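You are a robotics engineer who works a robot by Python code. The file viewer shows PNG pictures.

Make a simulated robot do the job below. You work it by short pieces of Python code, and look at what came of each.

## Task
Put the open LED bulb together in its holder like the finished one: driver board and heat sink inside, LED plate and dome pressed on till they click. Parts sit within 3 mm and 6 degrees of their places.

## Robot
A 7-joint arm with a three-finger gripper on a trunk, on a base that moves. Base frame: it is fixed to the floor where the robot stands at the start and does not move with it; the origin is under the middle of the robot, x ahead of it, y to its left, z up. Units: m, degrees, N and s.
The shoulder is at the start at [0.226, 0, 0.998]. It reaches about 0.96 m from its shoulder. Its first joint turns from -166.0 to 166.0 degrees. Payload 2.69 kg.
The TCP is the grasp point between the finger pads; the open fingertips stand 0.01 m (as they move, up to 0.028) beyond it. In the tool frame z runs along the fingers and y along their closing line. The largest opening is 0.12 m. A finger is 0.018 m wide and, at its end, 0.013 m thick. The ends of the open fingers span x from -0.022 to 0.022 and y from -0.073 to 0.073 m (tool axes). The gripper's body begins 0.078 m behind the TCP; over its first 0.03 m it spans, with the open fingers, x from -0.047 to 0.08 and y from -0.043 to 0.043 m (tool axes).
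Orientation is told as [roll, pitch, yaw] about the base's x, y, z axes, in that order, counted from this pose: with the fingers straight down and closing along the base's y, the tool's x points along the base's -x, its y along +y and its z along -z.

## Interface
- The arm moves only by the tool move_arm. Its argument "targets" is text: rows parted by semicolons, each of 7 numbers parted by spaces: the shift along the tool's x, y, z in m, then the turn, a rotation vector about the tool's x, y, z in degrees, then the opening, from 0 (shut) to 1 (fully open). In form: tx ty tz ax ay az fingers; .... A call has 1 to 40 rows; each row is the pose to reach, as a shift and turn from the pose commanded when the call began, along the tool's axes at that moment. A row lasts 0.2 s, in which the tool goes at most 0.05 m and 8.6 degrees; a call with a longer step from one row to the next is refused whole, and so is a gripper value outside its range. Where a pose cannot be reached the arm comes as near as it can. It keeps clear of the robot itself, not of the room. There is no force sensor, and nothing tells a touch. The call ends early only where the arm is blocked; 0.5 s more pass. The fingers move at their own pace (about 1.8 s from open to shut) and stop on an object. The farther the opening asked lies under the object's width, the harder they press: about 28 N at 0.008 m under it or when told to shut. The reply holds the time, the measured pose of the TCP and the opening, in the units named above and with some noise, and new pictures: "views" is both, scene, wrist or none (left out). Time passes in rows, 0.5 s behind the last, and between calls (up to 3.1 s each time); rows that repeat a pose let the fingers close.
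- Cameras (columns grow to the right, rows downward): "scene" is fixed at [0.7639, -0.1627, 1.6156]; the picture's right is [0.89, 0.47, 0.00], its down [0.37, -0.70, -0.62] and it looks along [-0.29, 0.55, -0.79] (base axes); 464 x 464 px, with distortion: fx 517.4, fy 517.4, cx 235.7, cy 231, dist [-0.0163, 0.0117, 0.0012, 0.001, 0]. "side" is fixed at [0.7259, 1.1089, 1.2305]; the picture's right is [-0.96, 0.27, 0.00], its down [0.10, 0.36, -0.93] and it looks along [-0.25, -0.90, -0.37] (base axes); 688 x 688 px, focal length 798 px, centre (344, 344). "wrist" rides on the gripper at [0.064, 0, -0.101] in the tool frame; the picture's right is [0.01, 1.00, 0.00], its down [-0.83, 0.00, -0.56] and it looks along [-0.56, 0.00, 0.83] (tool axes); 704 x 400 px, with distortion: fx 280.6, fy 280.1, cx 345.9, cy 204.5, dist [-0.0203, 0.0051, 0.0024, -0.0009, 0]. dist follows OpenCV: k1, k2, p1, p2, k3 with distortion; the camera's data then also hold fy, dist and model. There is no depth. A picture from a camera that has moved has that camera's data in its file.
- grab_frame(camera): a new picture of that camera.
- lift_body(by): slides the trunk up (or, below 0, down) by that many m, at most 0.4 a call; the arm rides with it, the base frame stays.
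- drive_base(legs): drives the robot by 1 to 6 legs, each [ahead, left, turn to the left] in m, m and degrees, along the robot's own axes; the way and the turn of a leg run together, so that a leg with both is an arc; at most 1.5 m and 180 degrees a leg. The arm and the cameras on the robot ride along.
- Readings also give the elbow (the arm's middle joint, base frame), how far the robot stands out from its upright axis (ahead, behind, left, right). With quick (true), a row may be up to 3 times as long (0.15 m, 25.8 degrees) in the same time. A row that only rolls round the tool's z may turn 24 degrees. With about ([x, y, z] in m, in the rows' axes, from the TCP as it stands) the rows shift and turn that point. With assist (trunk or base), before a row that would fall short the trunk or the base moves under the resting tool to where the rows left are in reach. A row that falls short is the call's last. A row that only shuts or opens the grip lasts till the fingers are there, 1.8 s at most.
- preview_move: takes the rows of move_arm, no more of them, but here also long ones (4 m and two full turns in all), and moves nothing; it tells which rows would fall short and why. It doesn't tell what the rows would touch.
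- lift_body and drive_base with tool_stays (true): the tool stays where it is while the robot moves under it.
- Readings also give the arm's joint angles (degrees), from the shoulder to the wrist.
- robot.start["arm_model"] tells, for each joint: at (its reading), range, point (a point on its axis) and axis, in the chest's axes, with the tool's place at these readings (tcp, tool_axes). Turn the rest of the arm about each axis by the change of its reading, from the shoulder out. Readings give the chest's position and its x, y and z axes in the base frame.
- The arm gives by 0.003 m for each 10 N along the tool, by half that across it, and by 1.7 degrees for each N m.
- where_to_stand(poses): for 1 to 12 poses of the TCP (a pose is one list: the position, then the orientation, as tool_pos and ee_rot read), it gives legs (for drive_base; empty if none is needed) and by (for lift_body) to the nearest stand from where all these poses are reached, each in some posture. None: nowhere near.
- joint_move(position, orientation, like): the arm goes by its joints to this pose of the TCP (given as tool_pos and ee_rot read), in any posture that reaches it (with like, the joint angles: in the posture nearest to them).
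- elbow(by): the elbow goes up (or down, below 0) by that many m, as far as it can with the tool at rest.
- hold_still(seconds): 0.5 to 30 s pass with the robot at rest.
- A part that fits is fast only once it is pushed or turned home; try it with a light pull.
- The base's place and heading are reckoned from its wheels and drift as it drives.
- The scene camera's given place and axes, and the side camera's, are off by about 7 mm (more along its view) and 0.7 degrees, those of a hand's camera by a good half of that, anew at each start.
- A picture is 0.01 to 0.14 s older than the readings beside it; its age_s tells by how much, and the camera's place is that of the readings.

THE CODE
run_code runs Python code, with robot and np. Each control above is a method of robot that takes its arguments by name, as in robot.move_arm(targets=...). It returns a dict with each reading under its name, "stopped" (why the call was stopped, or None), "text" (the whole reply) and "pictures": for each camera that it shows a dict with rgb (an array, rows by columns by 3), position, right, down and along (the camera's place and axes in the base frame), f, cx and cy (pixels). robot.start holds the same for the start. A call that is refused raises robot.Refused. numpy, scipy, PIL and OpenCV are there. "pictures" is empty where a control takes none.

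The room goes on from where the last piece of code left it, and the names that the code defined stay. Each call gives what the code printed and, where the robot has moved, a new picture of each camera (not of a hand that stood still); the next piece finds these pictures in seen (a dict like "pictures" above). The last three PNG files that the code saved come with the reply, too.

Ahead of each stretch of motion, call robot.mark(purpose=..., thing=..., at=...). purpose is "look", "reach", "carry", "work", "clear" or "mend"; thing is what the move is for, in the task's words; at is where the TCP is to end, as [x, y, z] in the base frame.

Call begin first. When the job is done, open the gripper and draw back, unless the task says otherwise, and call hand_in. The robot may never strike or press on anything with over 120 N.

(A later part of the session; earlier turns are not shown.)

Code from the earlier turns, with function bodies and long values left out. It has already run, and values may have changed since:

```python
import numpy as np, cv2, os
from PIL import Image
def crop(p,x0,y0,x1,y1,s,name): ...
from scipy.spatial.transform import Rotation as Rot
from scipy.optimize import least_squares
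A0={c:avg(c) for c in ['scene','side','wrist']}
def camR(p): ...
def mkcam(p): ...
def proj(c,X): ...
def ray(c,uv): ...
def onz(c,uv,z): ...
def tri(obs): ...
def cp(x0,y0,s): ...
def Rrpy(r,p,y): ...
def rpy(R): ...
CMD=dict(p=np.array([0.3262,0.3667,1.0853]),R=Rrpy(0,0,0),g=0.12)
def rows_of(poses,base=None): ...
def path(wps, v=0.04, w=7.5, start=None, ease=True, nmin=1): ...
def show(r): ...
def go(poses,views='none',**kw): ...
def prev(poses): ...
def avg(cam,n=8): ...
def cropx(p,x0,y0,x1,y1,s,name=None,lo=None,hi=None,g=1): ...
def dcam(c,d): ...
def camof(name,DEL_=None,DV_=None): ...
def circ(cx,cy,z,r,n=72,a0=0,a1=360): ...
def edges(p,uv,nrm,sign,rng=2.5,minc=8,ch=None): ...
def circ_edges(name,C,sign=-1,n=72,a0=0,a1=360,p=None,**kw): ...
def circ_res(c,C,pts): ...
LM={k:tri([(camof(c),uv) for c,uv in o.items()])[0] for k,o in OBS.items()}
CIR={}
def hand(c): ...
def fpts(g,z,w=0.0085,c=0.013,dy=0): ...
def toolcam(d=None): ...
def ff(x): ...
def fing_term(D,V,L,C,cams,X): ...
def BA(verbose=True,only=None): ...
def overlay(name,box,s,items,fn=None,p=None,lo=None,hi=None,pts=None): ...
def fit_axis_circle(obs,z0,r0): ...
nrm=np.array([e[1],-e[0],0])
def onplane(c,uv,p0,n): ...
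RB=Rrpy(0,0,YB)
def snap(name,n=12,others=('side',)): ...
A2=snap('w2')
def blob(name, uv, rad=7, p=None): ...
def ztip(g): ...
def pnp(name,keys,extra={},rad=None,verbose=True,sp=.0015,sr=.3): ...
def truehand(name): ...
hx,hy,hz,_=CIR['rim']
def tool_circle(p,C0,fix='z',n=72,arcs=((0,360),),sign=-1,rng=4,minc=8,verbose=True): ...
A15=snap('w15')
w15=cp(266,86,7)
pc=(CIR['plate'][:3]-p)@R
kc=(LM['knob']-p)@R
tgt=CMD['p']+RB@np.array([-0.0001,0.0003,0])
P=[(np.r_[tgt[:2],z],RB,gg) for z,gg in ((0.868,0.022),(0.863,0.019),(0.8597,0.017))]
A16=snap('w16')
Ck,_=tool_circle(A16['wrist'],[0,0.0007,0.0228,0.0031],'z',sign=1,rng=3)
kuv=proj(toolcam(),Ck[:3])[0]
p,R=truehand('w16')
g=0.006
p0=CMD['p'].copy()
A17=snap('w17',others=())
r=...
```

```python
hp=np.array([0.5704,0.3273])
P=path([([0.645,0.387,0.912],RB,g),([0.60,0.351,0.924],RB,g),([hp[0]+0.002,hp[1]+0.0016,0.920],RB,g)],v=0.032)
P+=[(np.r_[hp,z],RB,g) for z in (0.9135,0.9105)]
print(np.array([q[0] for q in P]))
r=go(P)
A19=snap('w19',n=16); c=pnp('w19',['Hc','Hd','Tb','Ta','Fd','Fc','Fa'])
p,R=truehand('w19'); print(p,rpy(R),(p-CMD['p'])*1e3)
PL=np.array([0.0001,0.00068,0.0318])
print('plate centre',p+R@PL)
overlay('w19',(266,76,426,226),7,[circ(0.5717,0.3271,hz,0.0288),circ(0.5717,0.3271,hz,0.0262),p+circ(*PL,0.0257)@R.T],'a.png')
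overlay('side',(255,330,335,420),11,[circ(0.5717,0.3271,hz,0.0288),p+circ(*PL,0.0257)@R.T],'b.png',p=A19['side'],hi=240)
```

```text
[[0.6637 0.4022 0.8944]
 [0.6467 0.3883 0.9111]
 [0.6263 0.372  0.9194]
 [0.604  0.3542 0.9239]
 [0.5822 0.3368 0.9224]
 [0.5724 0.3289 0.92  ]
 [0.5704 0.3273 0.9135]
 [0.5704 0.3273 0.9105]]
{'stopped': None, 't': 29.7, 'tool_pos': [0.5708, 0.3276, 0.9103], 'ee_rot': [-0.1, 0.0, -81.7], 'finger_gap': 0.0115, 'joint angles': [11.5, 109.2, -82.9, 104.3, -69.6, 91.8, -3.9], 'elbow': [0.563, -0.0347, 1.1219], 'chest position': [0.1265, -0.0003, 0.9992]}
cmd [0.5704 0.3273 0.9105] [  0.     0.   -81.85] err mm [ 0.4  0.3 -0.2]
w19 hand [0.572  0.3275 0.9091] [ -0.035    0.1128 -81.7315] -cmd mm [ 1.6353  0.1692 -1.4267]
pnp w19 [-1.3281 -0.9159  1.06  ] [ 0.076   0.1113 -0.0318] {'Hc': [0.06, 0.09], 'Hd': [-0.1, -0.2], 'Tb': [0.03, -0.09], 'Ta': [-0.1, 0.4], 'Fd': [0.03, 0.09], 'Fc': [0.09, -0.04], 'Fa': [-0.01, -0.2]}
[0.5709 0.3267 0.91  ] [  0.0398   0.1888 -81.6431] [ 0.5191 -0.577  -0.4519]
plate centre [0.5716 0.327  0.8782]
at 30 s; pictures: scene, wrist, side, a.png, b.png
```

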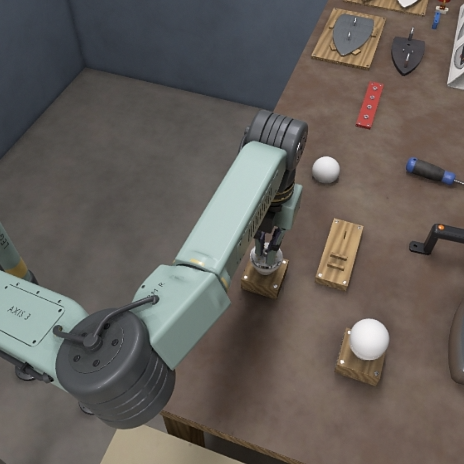

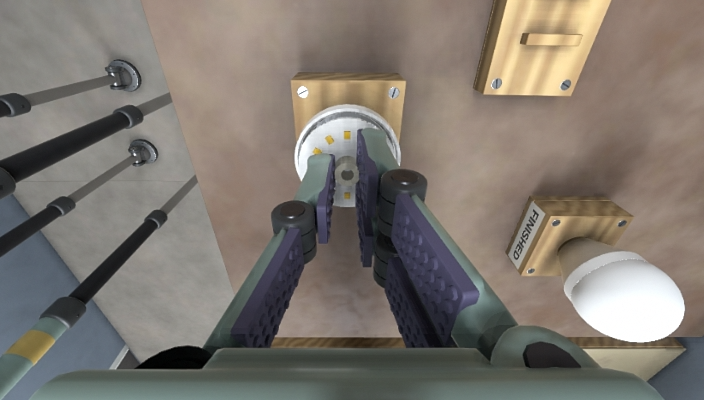

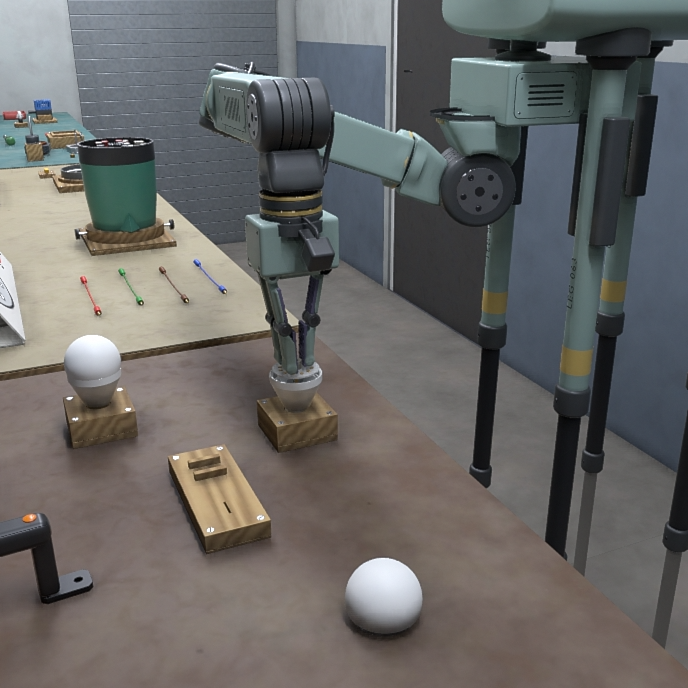

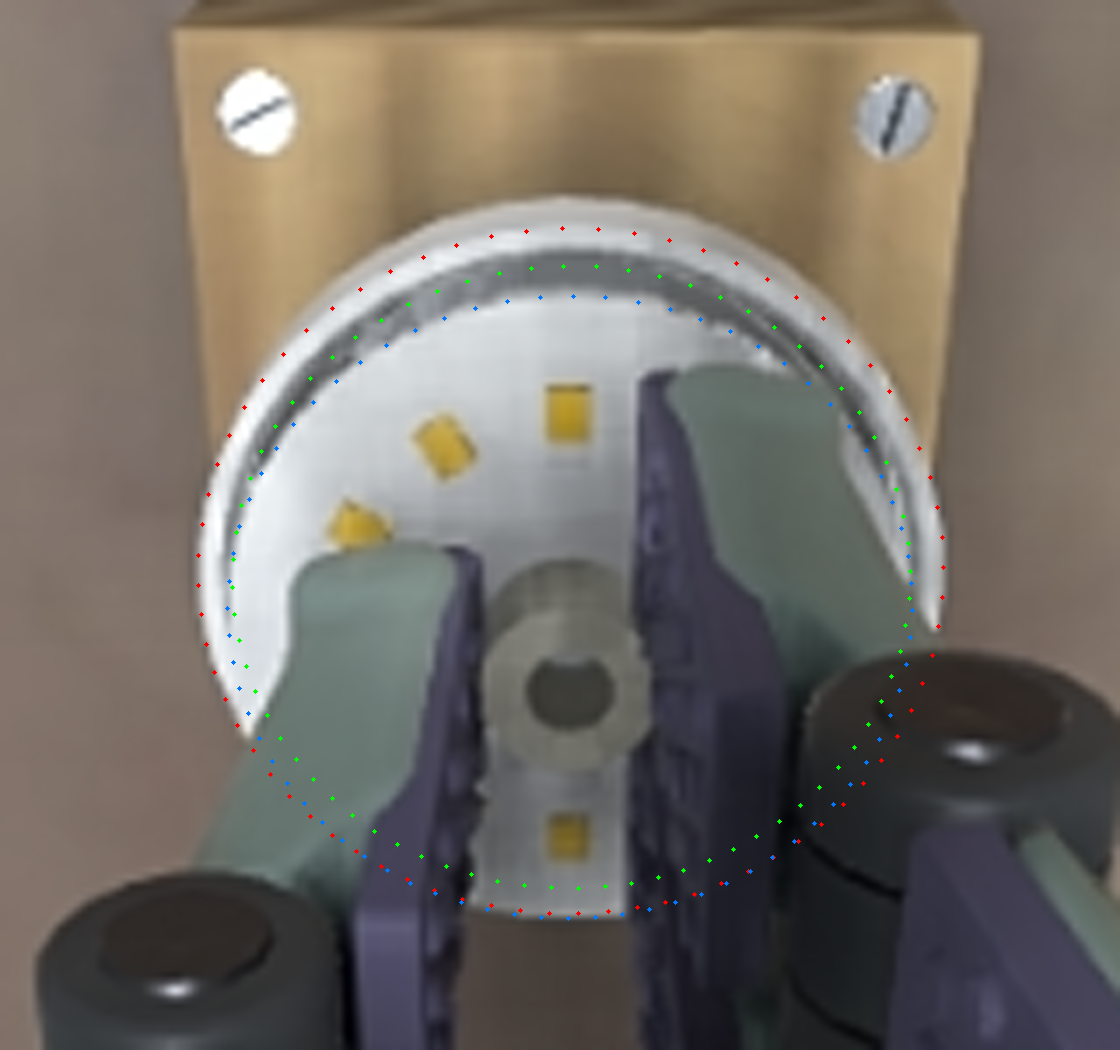

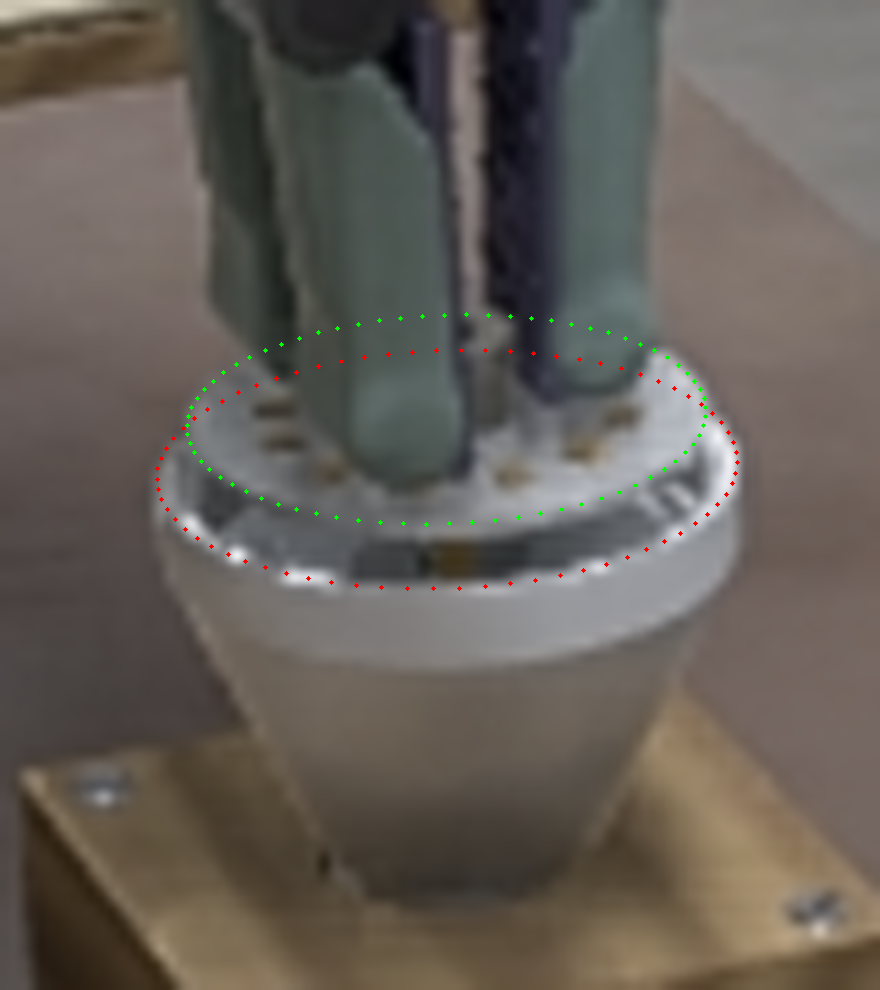

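```python
r=go([(np.r_[hp,z],RB,g) for z in (0.9088,0.9070,0.9052,0.9035,0.9024)])
A20=snap('w20',n=16); c=pnp('w20',['Hc','Hd','Tb','Fd','Fc','Fa'])
p,R=truehand('w20'); print(p,rpy(R),(p-CMD['p'])*1e3)
print('plate centre',p+R@PL)
Ck,_=tool_circle(A20['wrist'],[0,0.0007,0.0227,0.0031],'z',sign=1,rng=2,minc=3)
overlay('w20',(266,76,426,226),7,[circ(0.5717,0.3271,hz,0.0288),p+circ(*PL,0.0257)@R.T],'a.png')
overlay('side',(255,330,335,420),11,[circ(0.5717,0.3271,hz,0.0288),p+circ(*PL,0.0257)@R.T],'b.png',p=A20['side'],hi=240)
```

```text
{'stopped': None, 't': 31.0, 'tool_pos': [0.5708, 0.3273, 0.9022], 'ee_rot': [-0.1, 0.0, -81.7], 'finger_gap': 0.0115, 'joint angles': [11.5, 108.7, -83.6, 104.7, -70.3, 91.2, -3.8], 'elbow': [0.5665, -0.0353, 1.1166], 'chest position': [0.1265, -0.0003, 0.9992]}
cmd [0.5704 0.3273 0.9024] [  0.     0.   -81.85] err mm [ 0.4  0.  -0.2]
w20 hand [0.5717 0.3264 0.9022] [ -0.1663  -0.0731 -81.6819] -cmd mm [ 1.3099 -0.8776 -0.2199]
pnp w20 [-0.4736  0.145   0.2549] [0.1802 0.1211 0.0543] {'Hc': [0.01, 0.14], 'Hd': [-0.01, -0.12], 'Tb': [-0.02, -0.02], 'Fd': [-0.08, 0.17], 'Fc': [0.08, -0.04], 'Fa': [0.01, -0.13]}
[0.5714 0.3269 0.9022] [ -0.0362   0.1077 -81.6595] [ 1.0447 -0.3752 -0.1695]
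plate centre [0.5721 0.3272 0.8704]
circle in hand mm [ 0.0409  0.5619 22.7     3.1302] rms 0.34 72
at 31 s; pictures: scene, wrist, side, a.png, b.png
```

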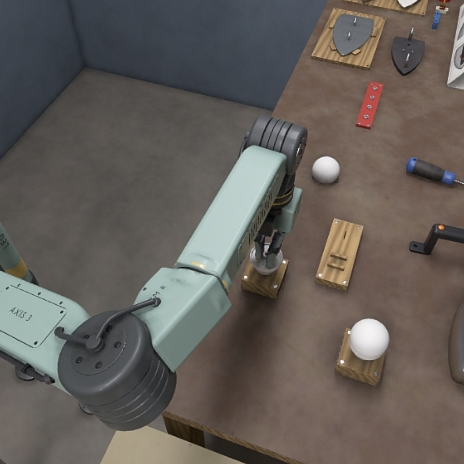

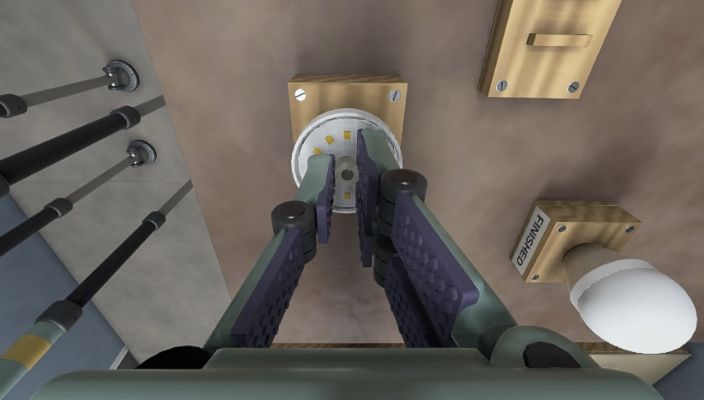

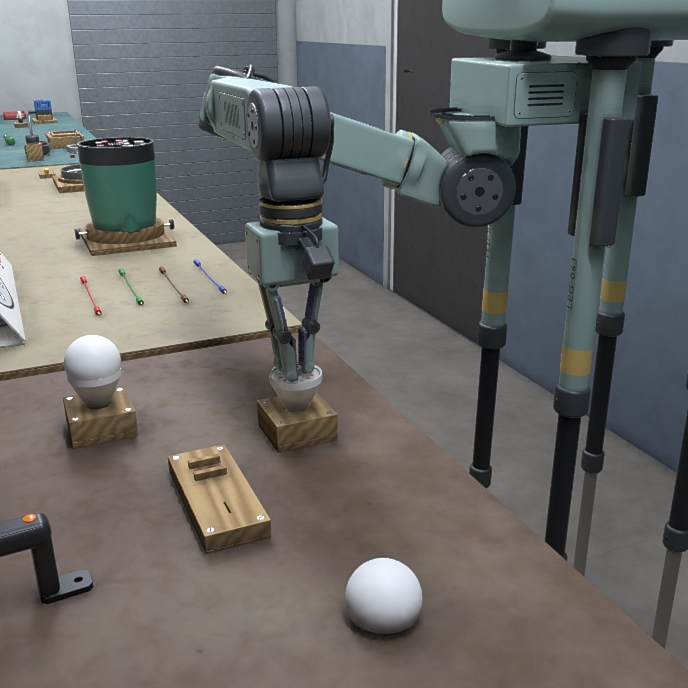

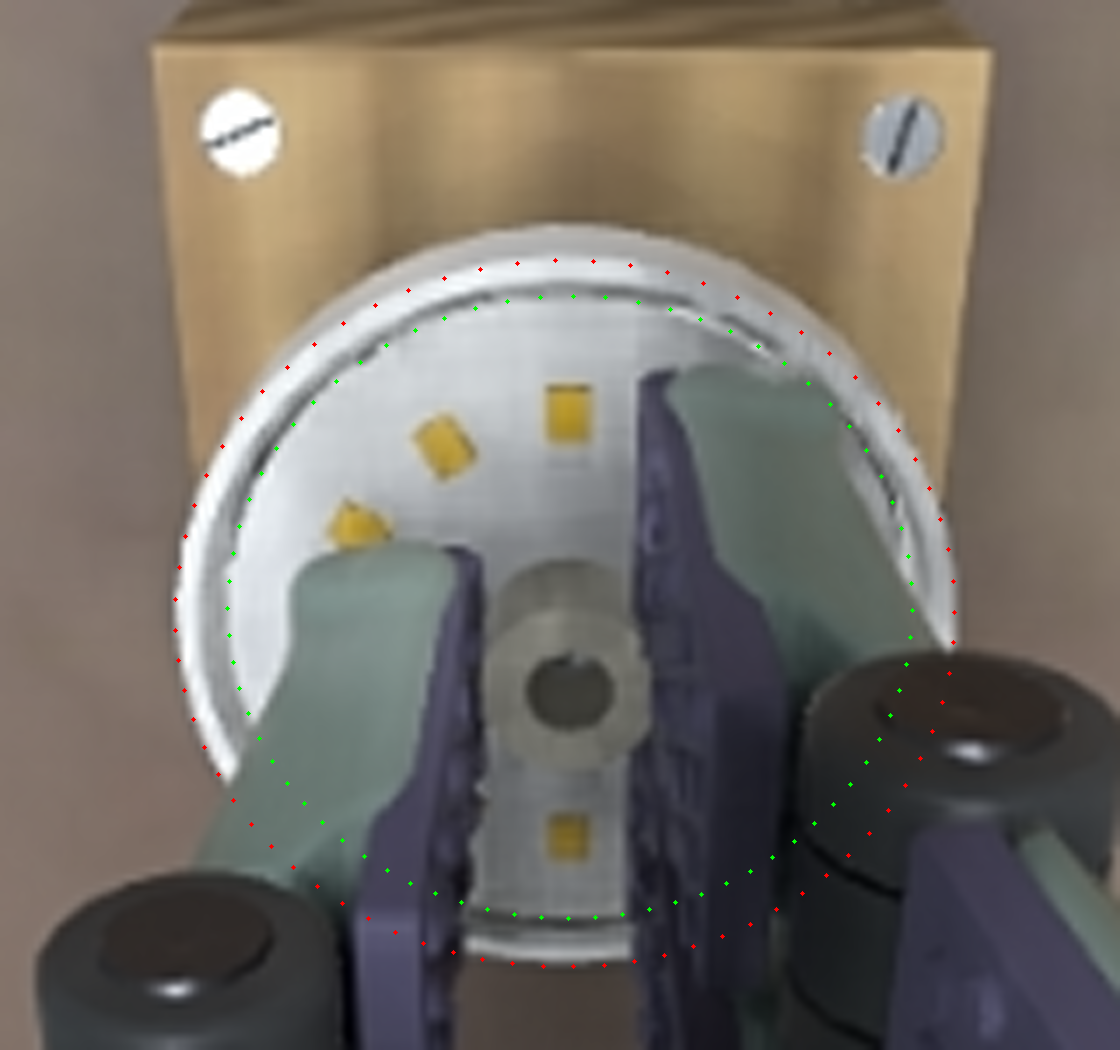

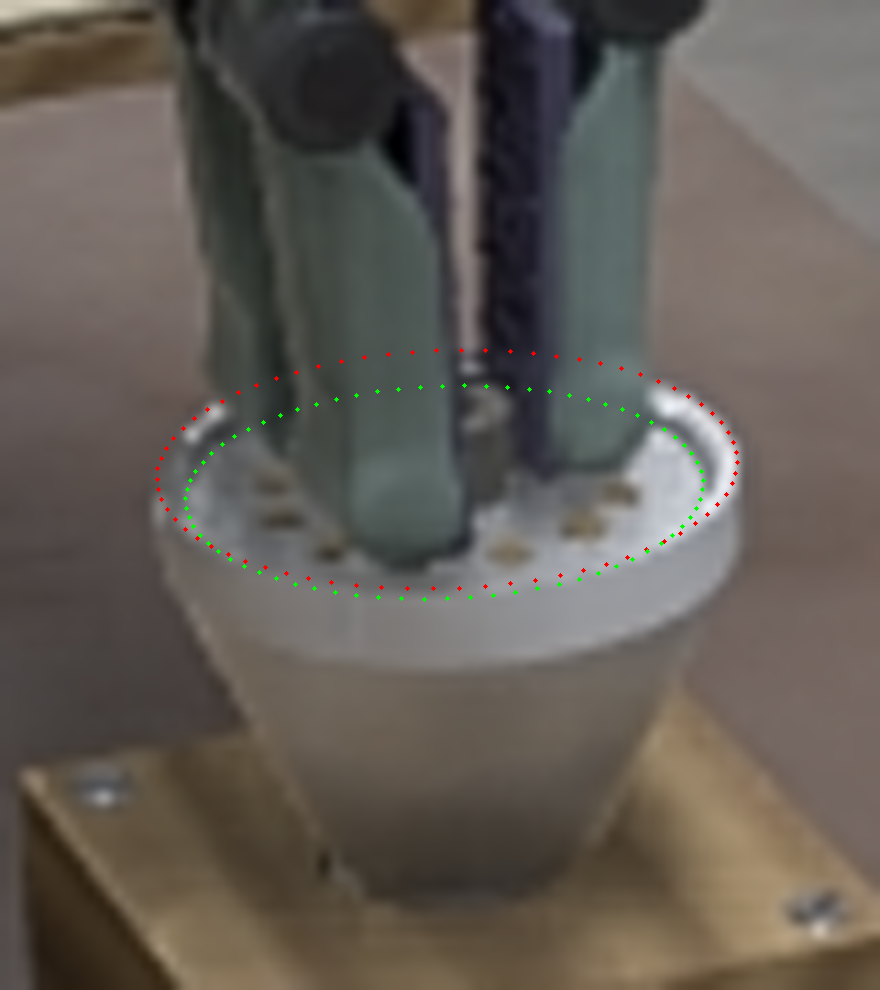

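```python
robot.mark(purpose='work',thing='LED plate',at=[0.571,0.327,0.9015])
r=go([(np.r_[hp,0.9020],RB,g),(np.r_[hp,0.9020],RB,0.016),(np.r_[hp,0.9055],RB,0.016),(np.r_[hp,0.9095],RB,0.016)])
A21=snap('w21',n=16); c=pnp('w21',['Hc','Hd','Tb','Fd','Fc','Fa'])
p,R=truehand('w21'); print(p,rpy(R),(p-CMD['p'])*1e3)
overlay('w21',(266,76,426,226),7,[circ(0.5717,0.3271,hz,0.0288),circ(0.5717,0.3271,0.8665,0.0257),circ(0.5717,0.3271,0.8756,0.0031,16)],'a.png')
overlay('side',(255,330,335,420),11,[circ(0.5717,0.3271,hz,0.0288),circ(0.5717,0.3271,0.8665,0.0257),circ(0.5717,0.3271,0.8756,0.0065,16)],'b.png',p=A21['side'],hi=240)
```

```text
{'stopped': None, 't': 32.5, 'tool_pos': [0.5698, 0.3278, 0.9091], 'ee_rot': [-0.1, 0.0, -81.7], 'finger_gap': 0.0157, 'joint angles': [11.5, 109.2, -83.0, 104.3, -69.6, 91.8, -3.9], 'elbow': [0.5639, -0.0331, 1.1214], 'chest position': [0.1265, -0.0003, 0.9992]}
cmd [0.5704 0.3273 0.9095] [  0.     0.   -81.85] err mm [-0.6  0.5 -0.4]
w21 hand [0.5714 0.3276 0.9091] [ -0.0521   0.0982 -81.5335] -cmd mm [ 1.0279  0.2741 -0.4106]
pnp w21 [-0.0823 -0.5427  0.2883] [ 0.0212 -0.077   0.097 ] {'Hc': [0.0, 0.1], 'Hd': [-0.02, -0.09], 'Tb': [-0.01, -0.01], 'Fd': [0.04, 0.06], 'Fc': [-0.02, 0.0], 'Fa': [0.01, -0.08]}
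[0.5712 0.327  0.9094] [ -0.0628   0.1197 -81.6569] [ 0.7826 -0.2552 -0.1469]
at 32 s; pictures: scene, wrist, side, a.png, b.png
```

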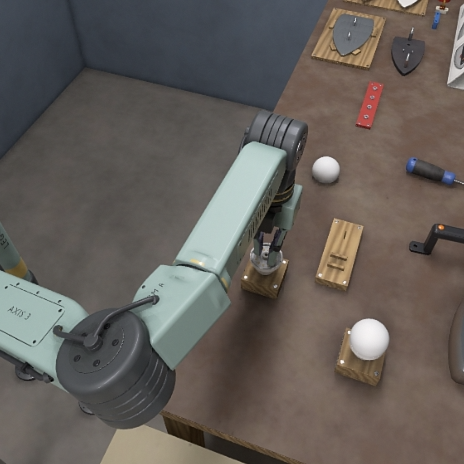

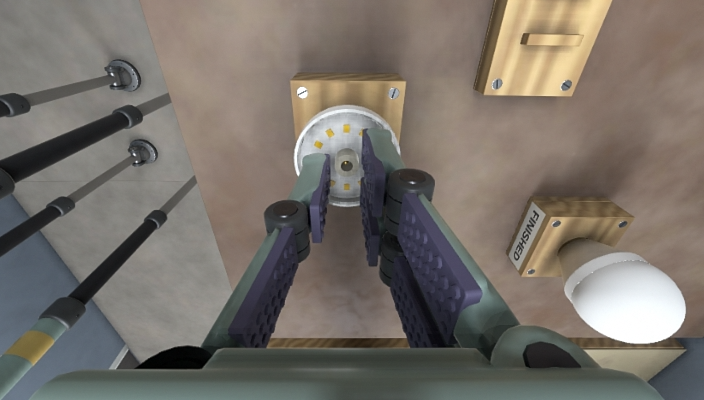

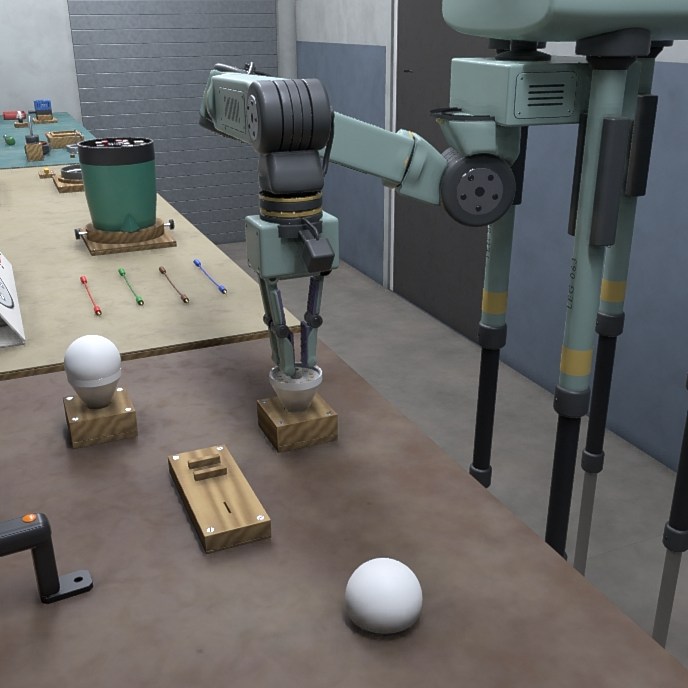

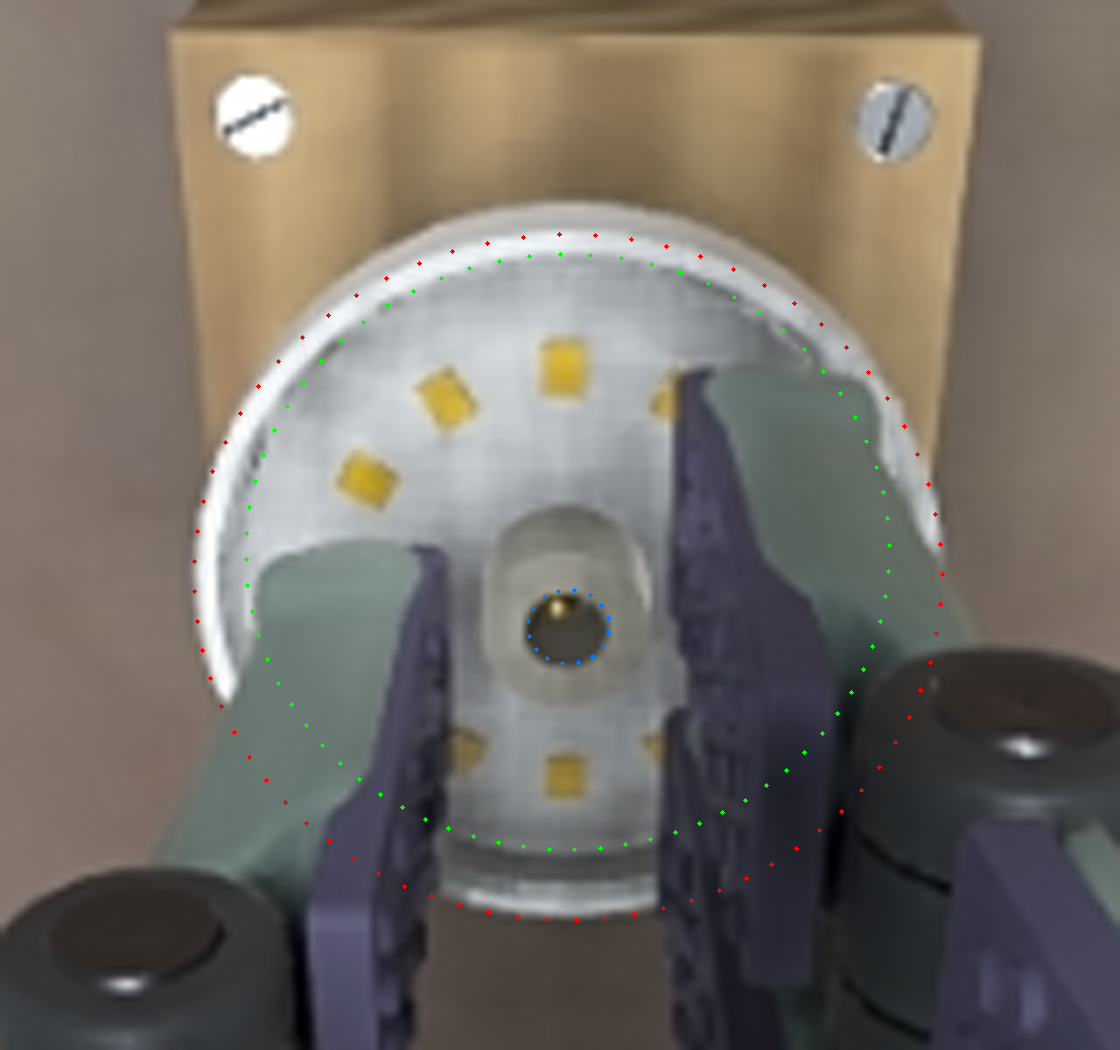

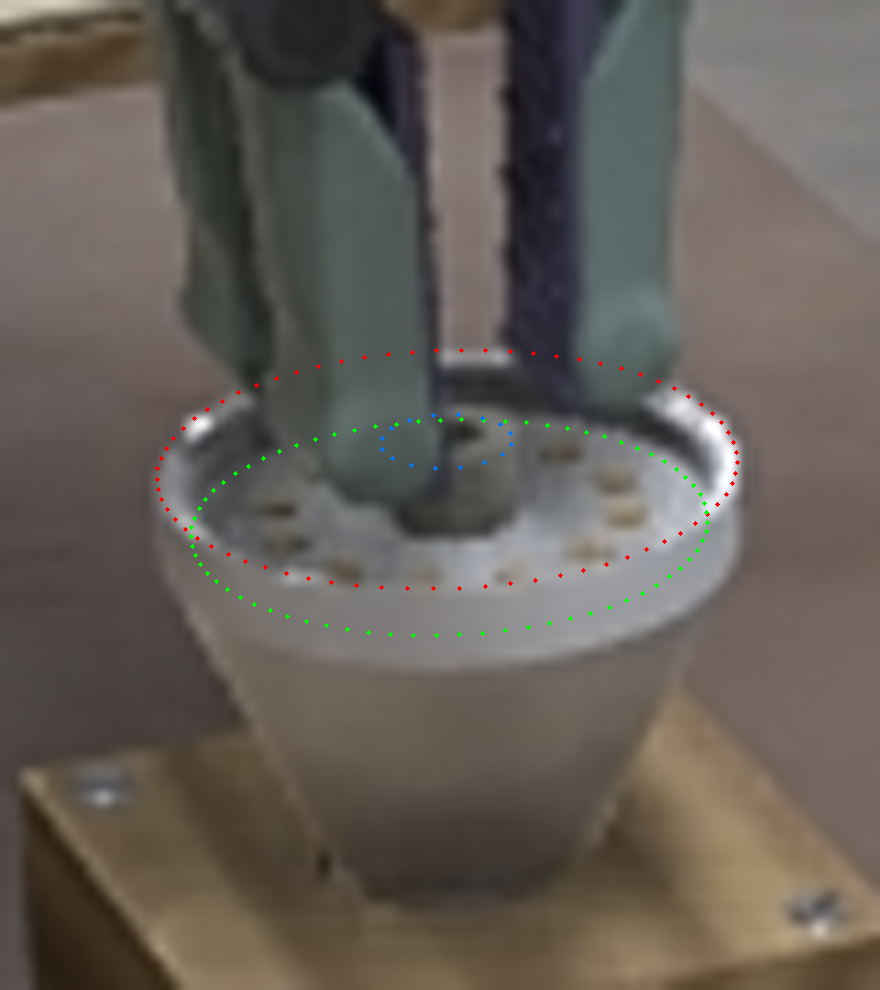

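```python
def led_centroid(p,uv,rad):
    im=p['f32']; u,v=int(round(uv[0])),int(round(uv[1]))
    q=im[v-rad:v+rad+1,u-rad:u+rad+1]; y=(q[...,0]+q[...,1])/2-q[...,2]
    y=y/(q.sum(2)/3+20); y=y-np.median(y); m=y.max(); wg=np.clip(y-0.3*m,0,0.45*m)
    yy,xx=np.mgrid[-rad:rad+1,-rad:rad+1]
    return np.array([u+(wg*xx).sum()/wg.sum(),v+(wg*yy).sum()/wg.sum()]),m
def leds(C,rad,a0,tilt=(0,0)):
    a=np.radians(a0+30*np.arange(12)); L=np.c_[rad*np.cos(a),rad*np.sin(a),np.zeros(12)]
    return np.array(C)+L@Rot.from_rotvec([tilt[0],tilt[1],0]).as_matrix().T
def fit_leds(views,C,rad=0.0175,a0=98.15,free_r=False,tilt=True):
    x=np.r_[C,np.radians(a0),0,0,rad]
    for it in range(2):
        ob=[]
        for cam,p_,idx,rr in views:
            uv=proj(cam,leds(x[:3],x[6],np.degrees(x[3]),x[4:6])[idx]); ob.append(np.array([led_centroid(p_,u,rr)[0] for u in uv]))
        def f(x):
            L=leds(x[:3],x[6],np.degrees(x[3]),x[4:6])
            return np.r_[np.concatenate([(proj(v[0],L[v[2]])-o).ravel()/.2 for v,o in zip(views,ob)]),x[4:6]/(0.05 if tilt else 1e-4),(x[6]-rad)/(0.002 if free_r else 1e-6)]
        s=least_squares(f,x,x_scale=1e-3,loss='soft_l1'); x=s.x
    print('LED ring centre',x[:3],'a0 %.1f'%np.degrees(x[3]),'tilt',np.degrees(x[4:6]),'r %.2f'%(x[6]*1e3),'rms px %.2f'%(np.std(s.fun[:-3])*.2))
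    return x
cs=camof('side')
x=fit_leds([(camof('w2'),A2['wrist'],list(range(12)),4),(camof('w15'),A15['wrist'],[0,1,2,11,5,6,7],6),(cs,A0['side'],[0,1,2,3,4,9,10,11],3)],[0.6783,0.4128,0.8277],free_r=True,tilt=False)
LR=x[6]; LZ0=x[2]
x21=fit_leds([(camof('w21'),A21['wrist'],[0,1,2,6],6),(cs,A21['side'],[2,3,4,5,9,10],2)],[0.5717,0.3271,0.868],LR)
x21=fit_leds([(camof('w21'),A21['wrist'],[0,1,2,6],6),(cs,A21['side'],[2,3,4,5,9,10],2)],[0.5717,0.3271,0.868],LR,tilt=False)
print('plate top',x21[2]-(LZ0-CIR['plate'][2]))
overlay('side',(262,355,330,395),16,[leds(x21[:3],LR,np.degrees(x21[3]))],'b.png',p=A21['side'],hi=240)
```

```text
LED ring centre [0.6783 0.4128 0.8276] a0 98.1 tilt [ 0. -0.] r 17.58 rms px 0.35
LED ring centre [0.5714 0.3271 0.8679] a0 98.8 tilt [ 0.3493 -0.3565] r 17.58 rms px 0.28
LED ring centre [0.5715 0.3271 0.8679] a0 98.8 tilt [ 0.     -0.0001] r 17.58 rms px 0.18
plate top 0.8674280381863438
at 32 s; pictures: b.png
```

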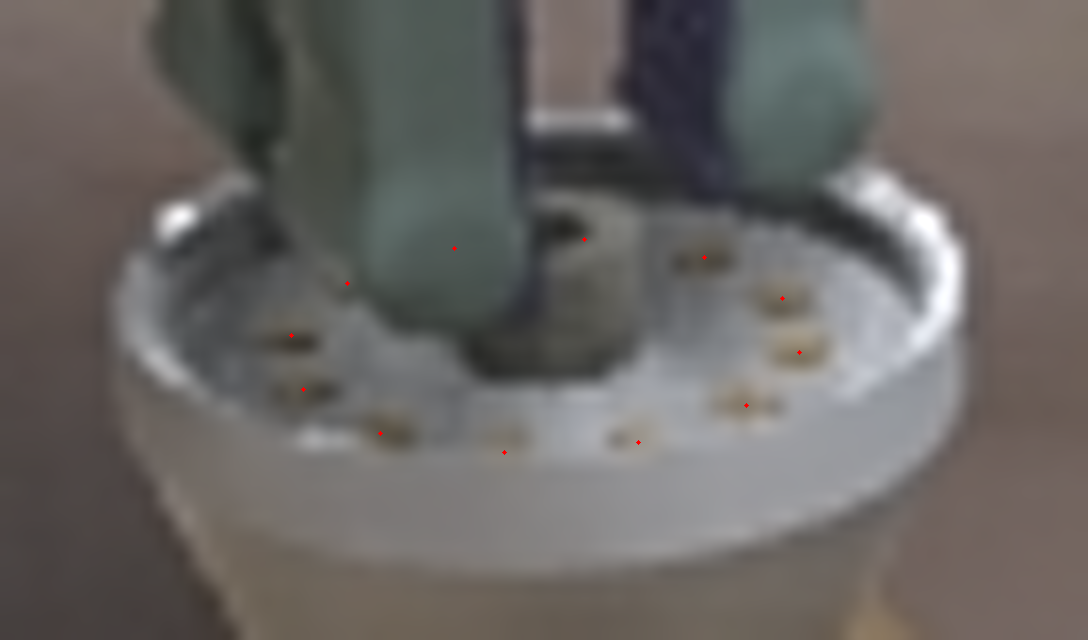

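```python
hq=hp+0.0018*nrm[:2]
r=go([(np.r_[hq,0.9090],RB,0.006),(np.r_[hq,0.9075],RB,0.0),(np.r_[hq,0.9050],RB,0.0)]+[(np.r_[hq,z],RB,0.0) for z in (0.9025,0.9005,0.8985,0.8968,0.8952)])
A22=snap('w22',n=16); c=pnp('w22',['Hc','Hd','Tb','Fd','Fc','Fa'])
p,R=truehand('w22'); print(p,rpy(R),(p-CMD['p'])*1e3)
x22=fit_leds([(camof('w22'),A22['wrist'],[0,1,2],6),(cs,A22['side'],[2,3,4,9,10],2)],[0.5717,0.3271,0.868],LR,tilt=False)
overlay('w22',(266,76,426,226),7,[circ(0.5717,0.3271,hz,0.0288),leds(x21[:3],LR,np.degrees(x21[3]))],'a.png')
overlay('side',(255,330,335,420),11,[circ(0.5717,0.3271,hz,0.0288),leds(x21[:3],LR,np.degrees(x21[3]))],'b.png',p=A22['side'],hi=240)
```

```text
{'stopped': None, 't': 34.1, 'tool_pos': [0.5719, 0.3287, 0.9025], 'ee_rot': [0.1, 0.1, -81.7], 'finger_gap': 0.0, 'joint angles': [11.4, 108.6, -83.8, 104.4, -70.5, 91.1, -4.0], 'elbow': [0.5655, -0.0321, 1.1144], 'chest position': [0.125, -0.0002, 0.9989]}
cmd [0.5722 0.3276 0.8952] [  0.     0.   -81.85] err mm [-0.2818  1.1449  7.3   ]
w22 hand [0.5733 0.3273 0.9026] [  0.1475   0.0875 -81.6764] -cmd mm [ 1.1369 -0.2739  7.4044]
pnp w22 [-0.2658 -0.3222 -0.2465] [0.1949 0.0325 0.0137] {'Hc': [0.09, 0.12], 'Hd': [-0.06, -0.12], 'Tb': [-0.09, 0.05], 'Fd': [0.01, 0.17], 'Fc': [0.19, -0.1], 'Fa': [-0.14, -0.14]}
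[0.5731 0.3273 0.9021] [  0.1812   0.2826 -81.6683] [ 0.889  -0.2404  6.9374]
LED ring centre [0.5716 0.3285 0.8689] a0 99.4 tilt [ 0.0001 -0.0001] r 17.58 rms px 0.80
at 34 s; pictures: scene, wrist, side, a.png, b.png
```

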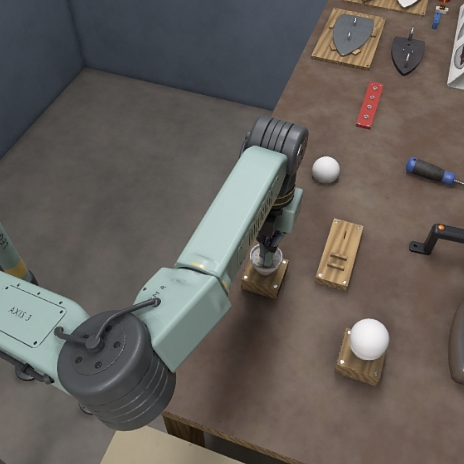

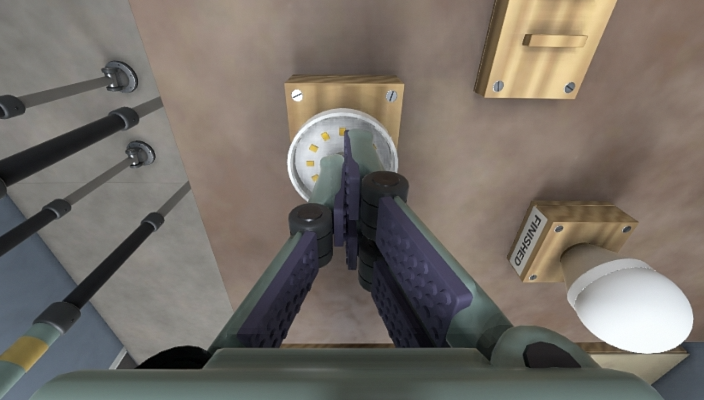

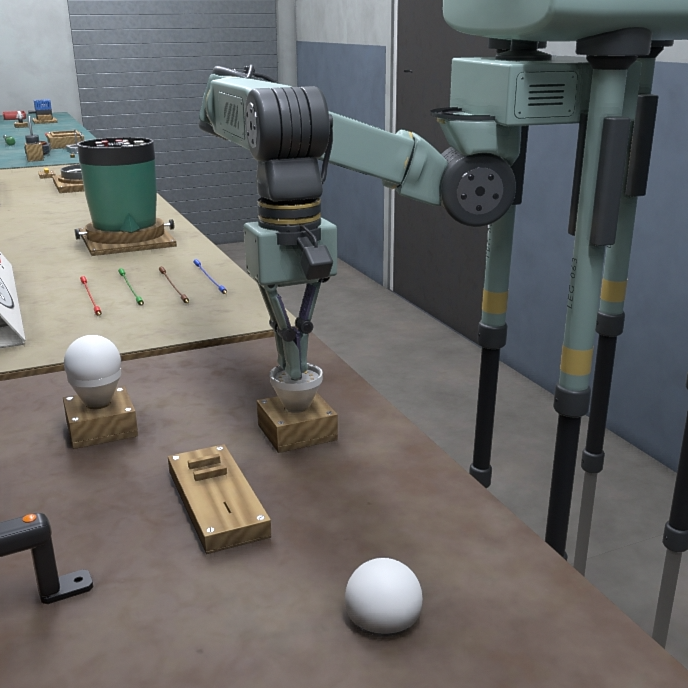

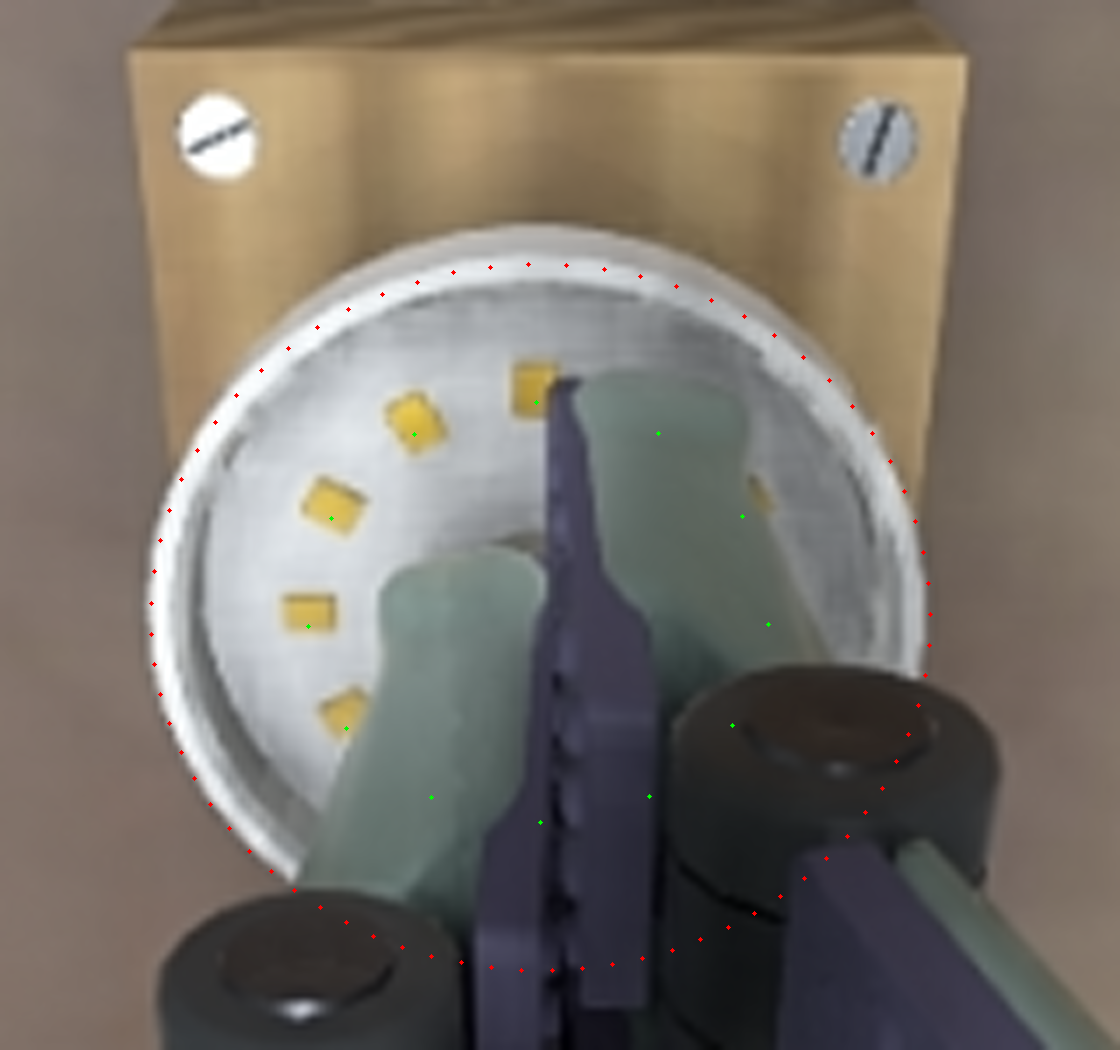

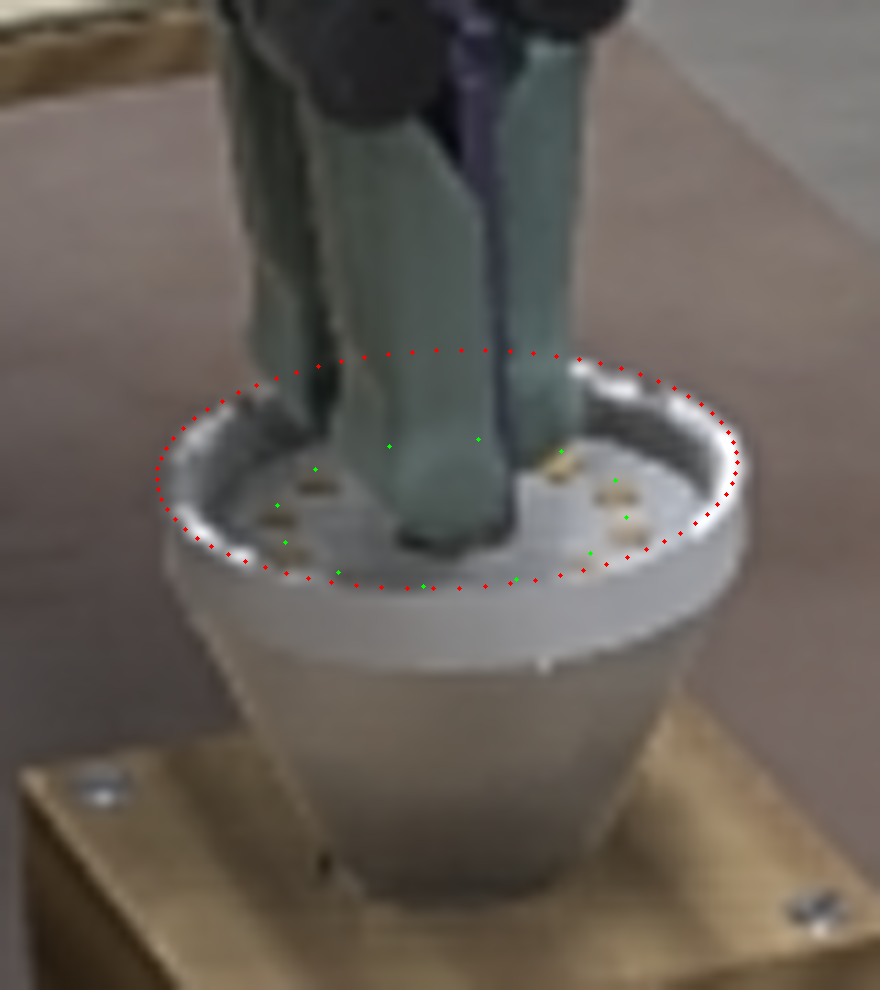

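```python
x22=fit_leds([(camof('w22'),A22['wrist'],[1,2,3],6),(cs,A22['side'],[2,3,4,5,8,9,10][1:] ,2)],[0.5715,0.3277,0.8666],LR,tilt=False)
x22=fit_leds([(camof('w22'),A22['wrist'],[1,2,3],6),(cs,A22['side'],[3,4,5,8,9],2)],[0.5715,0.3277,0.8666],LR,tilt=False)
def rimfit(wn,A,arcs_w,C0=None,r=0.0288):
    C0=[0.5717,0.3271,hz] if C0 is None else C0
    # silhouette: sides of the top ring, and the lower band's front arc
    ob=[]
    for a0,a1 in arcs_w: 
        q=circ_edges(wn,[*C0,r],a0=a0,a1=a1,n=14,rng=2)
        if len(q): ob.append((camof(wn),q,0))
    q=circ_edges(wn,[C0[0],C0[1],C0[2]-0.0088,r],a0=75,a1=120,n=14,rng=2); ob.append((camof(wn),q,-0.0088))
    q=circ_edges('side',[C0[0],C0[1],C0[2]-0.0088,r],a0=35,a1=125,n=20,rng=2,p=A['side'],minc=4); ob.append((cs,q,-0.0088))
    s=least_squares(lambda x:np.concatenate([circ_res(c,[x[0],x[1],x[2]+dz,r],q) for c,q,dz in ob]),C0,x_scale=1e-3,loss='soft_l1',f_scale=.3)
    print('rim',s.x,'rms',np.std(s.fun).round(2),[len(o[1]) for o in ob]); return s.x
r21=rimfit('w21',A21,[(175,215),(-5,15)]); r22=rimfit('w22',A22,[(175,215),(-5,15)])
print('plate below rim before/after',(r21[2]-x21[2])*1e3,(r22[2]-x22[2])*1e3)
overlay('side',(262,355,330,395),16,[leds(x22[:3],LR,np.degrees(x22[3])),circ(*r22,0.0288)],'b.png',p=A22['side'],hi=240)
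```

```text
LED ring centre [0.5715 0.3276 0.8664] a0 99.0 tilt [ 0. -0.] r 17.58 rms px 0.49
LED ring centre [0.5715 0.3276 0.8665] a0 99.1 tilt [ 0.     -0.0001] r 17.58 rms px 0.49
rim [0.5719 0.3273 0.8733] rms 0.24 [10, 2, 14, 20]
rim [0.5714 0.3273 0.8727] rms 0.24 [14, 8, 14, 20]
plate below rim before/after 5.403329042554472 6.183118891345152
at 34 s; pictures: b.png
```

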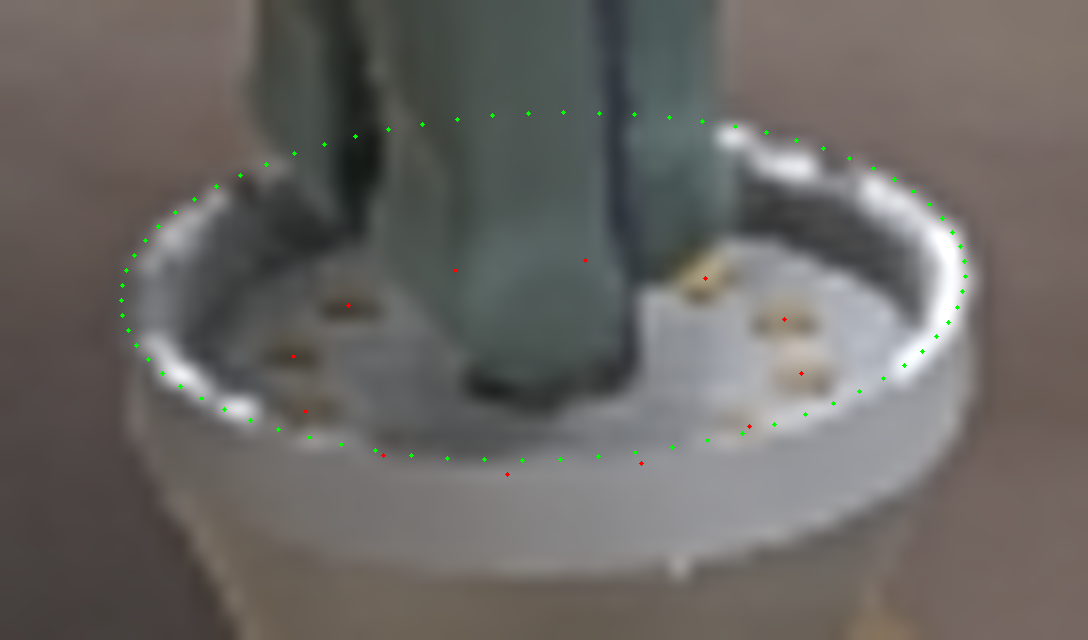

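```python
r=go([(np.r_[hq,z],RB,0.0) for z in (0.8936,0.8920)])
A23=snap('w23',n=16); c=pnp('w23',['Hc','Hd','Tb','Fd','Fc','Fa'])
p,R=truehand('w23'); print(p,rpy(R),(p-CMD['p'])*1e3)
x23=fit_leds([(camof('w23'),A23['wrist'],[1,2,3],6),(cs,A23['side'],[3,4,5,8,9],2)],[0.5715,0.3277,0.8666],LR,tilt=False)
r23=rimfit('w23',A23,[(175,215),(-5,15)])
print((r23[2]-x23[2])*1e3)
Image.fromarray(np.vstack([cropx(A['side'],262,355,330,395,10,hi=240) for A in(A21,A22,A23)])).save('a.png')
```

```text
{'stopped': None, 't': 34.8, 'tool_pos': [0.5717, 0.3289, 0.9023], 'ee_rot': [0.2, 0.2, -81.8], 'finger_gap': 0.0, 'joint angles': [11.4, 108.5, -83.8, 104.5, -70.6, 91.0, -3.9], 'elbow': [0.5655, -0.0321, 1.1144], 'chest position': [0.1247, -0.0005, 0.9989]}
cmd [0.5722 0.3276 0.892 ] [  0.     0.   -81.85] err mm [-0.4818  1.3449 10.3   ]
w23 hand [0.5731 0.3274 0.9024] [  0.2537   0.1361 -81.6943] -cmd mm [ 0.8888 -0.166  10.3523]
pnp w23 [-0.1274 -0.2786 -0.0083] [ 0.2188  0.0049 -0.0133] {'Hc': [0.06, 0.17], 'Hd': [-0.05, -0.12], 'Tb': [-0.09, -0.03], 'Fd': [0.14, 0.15], 'Fc': [0.05, 0.01], 'Fa': [-0.12, -0.2]}
[0.5729 0.3275 0.9021] [  0.2494   0.3548 -81.6787] [ 0.7146 -0.0551 10.0964]
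LED ring centre [0.5713 0.3278 0.8664] a0 98.9 tilt [ 0.     -0.0001] r 17.58 rms px 0.55
rim [0.5713 0.3275 0.8727] rms 0.23 [14, 8, 14, 20]
6.300782457199783
at 35 s; pictures: scene, wrist, side, a.png
```

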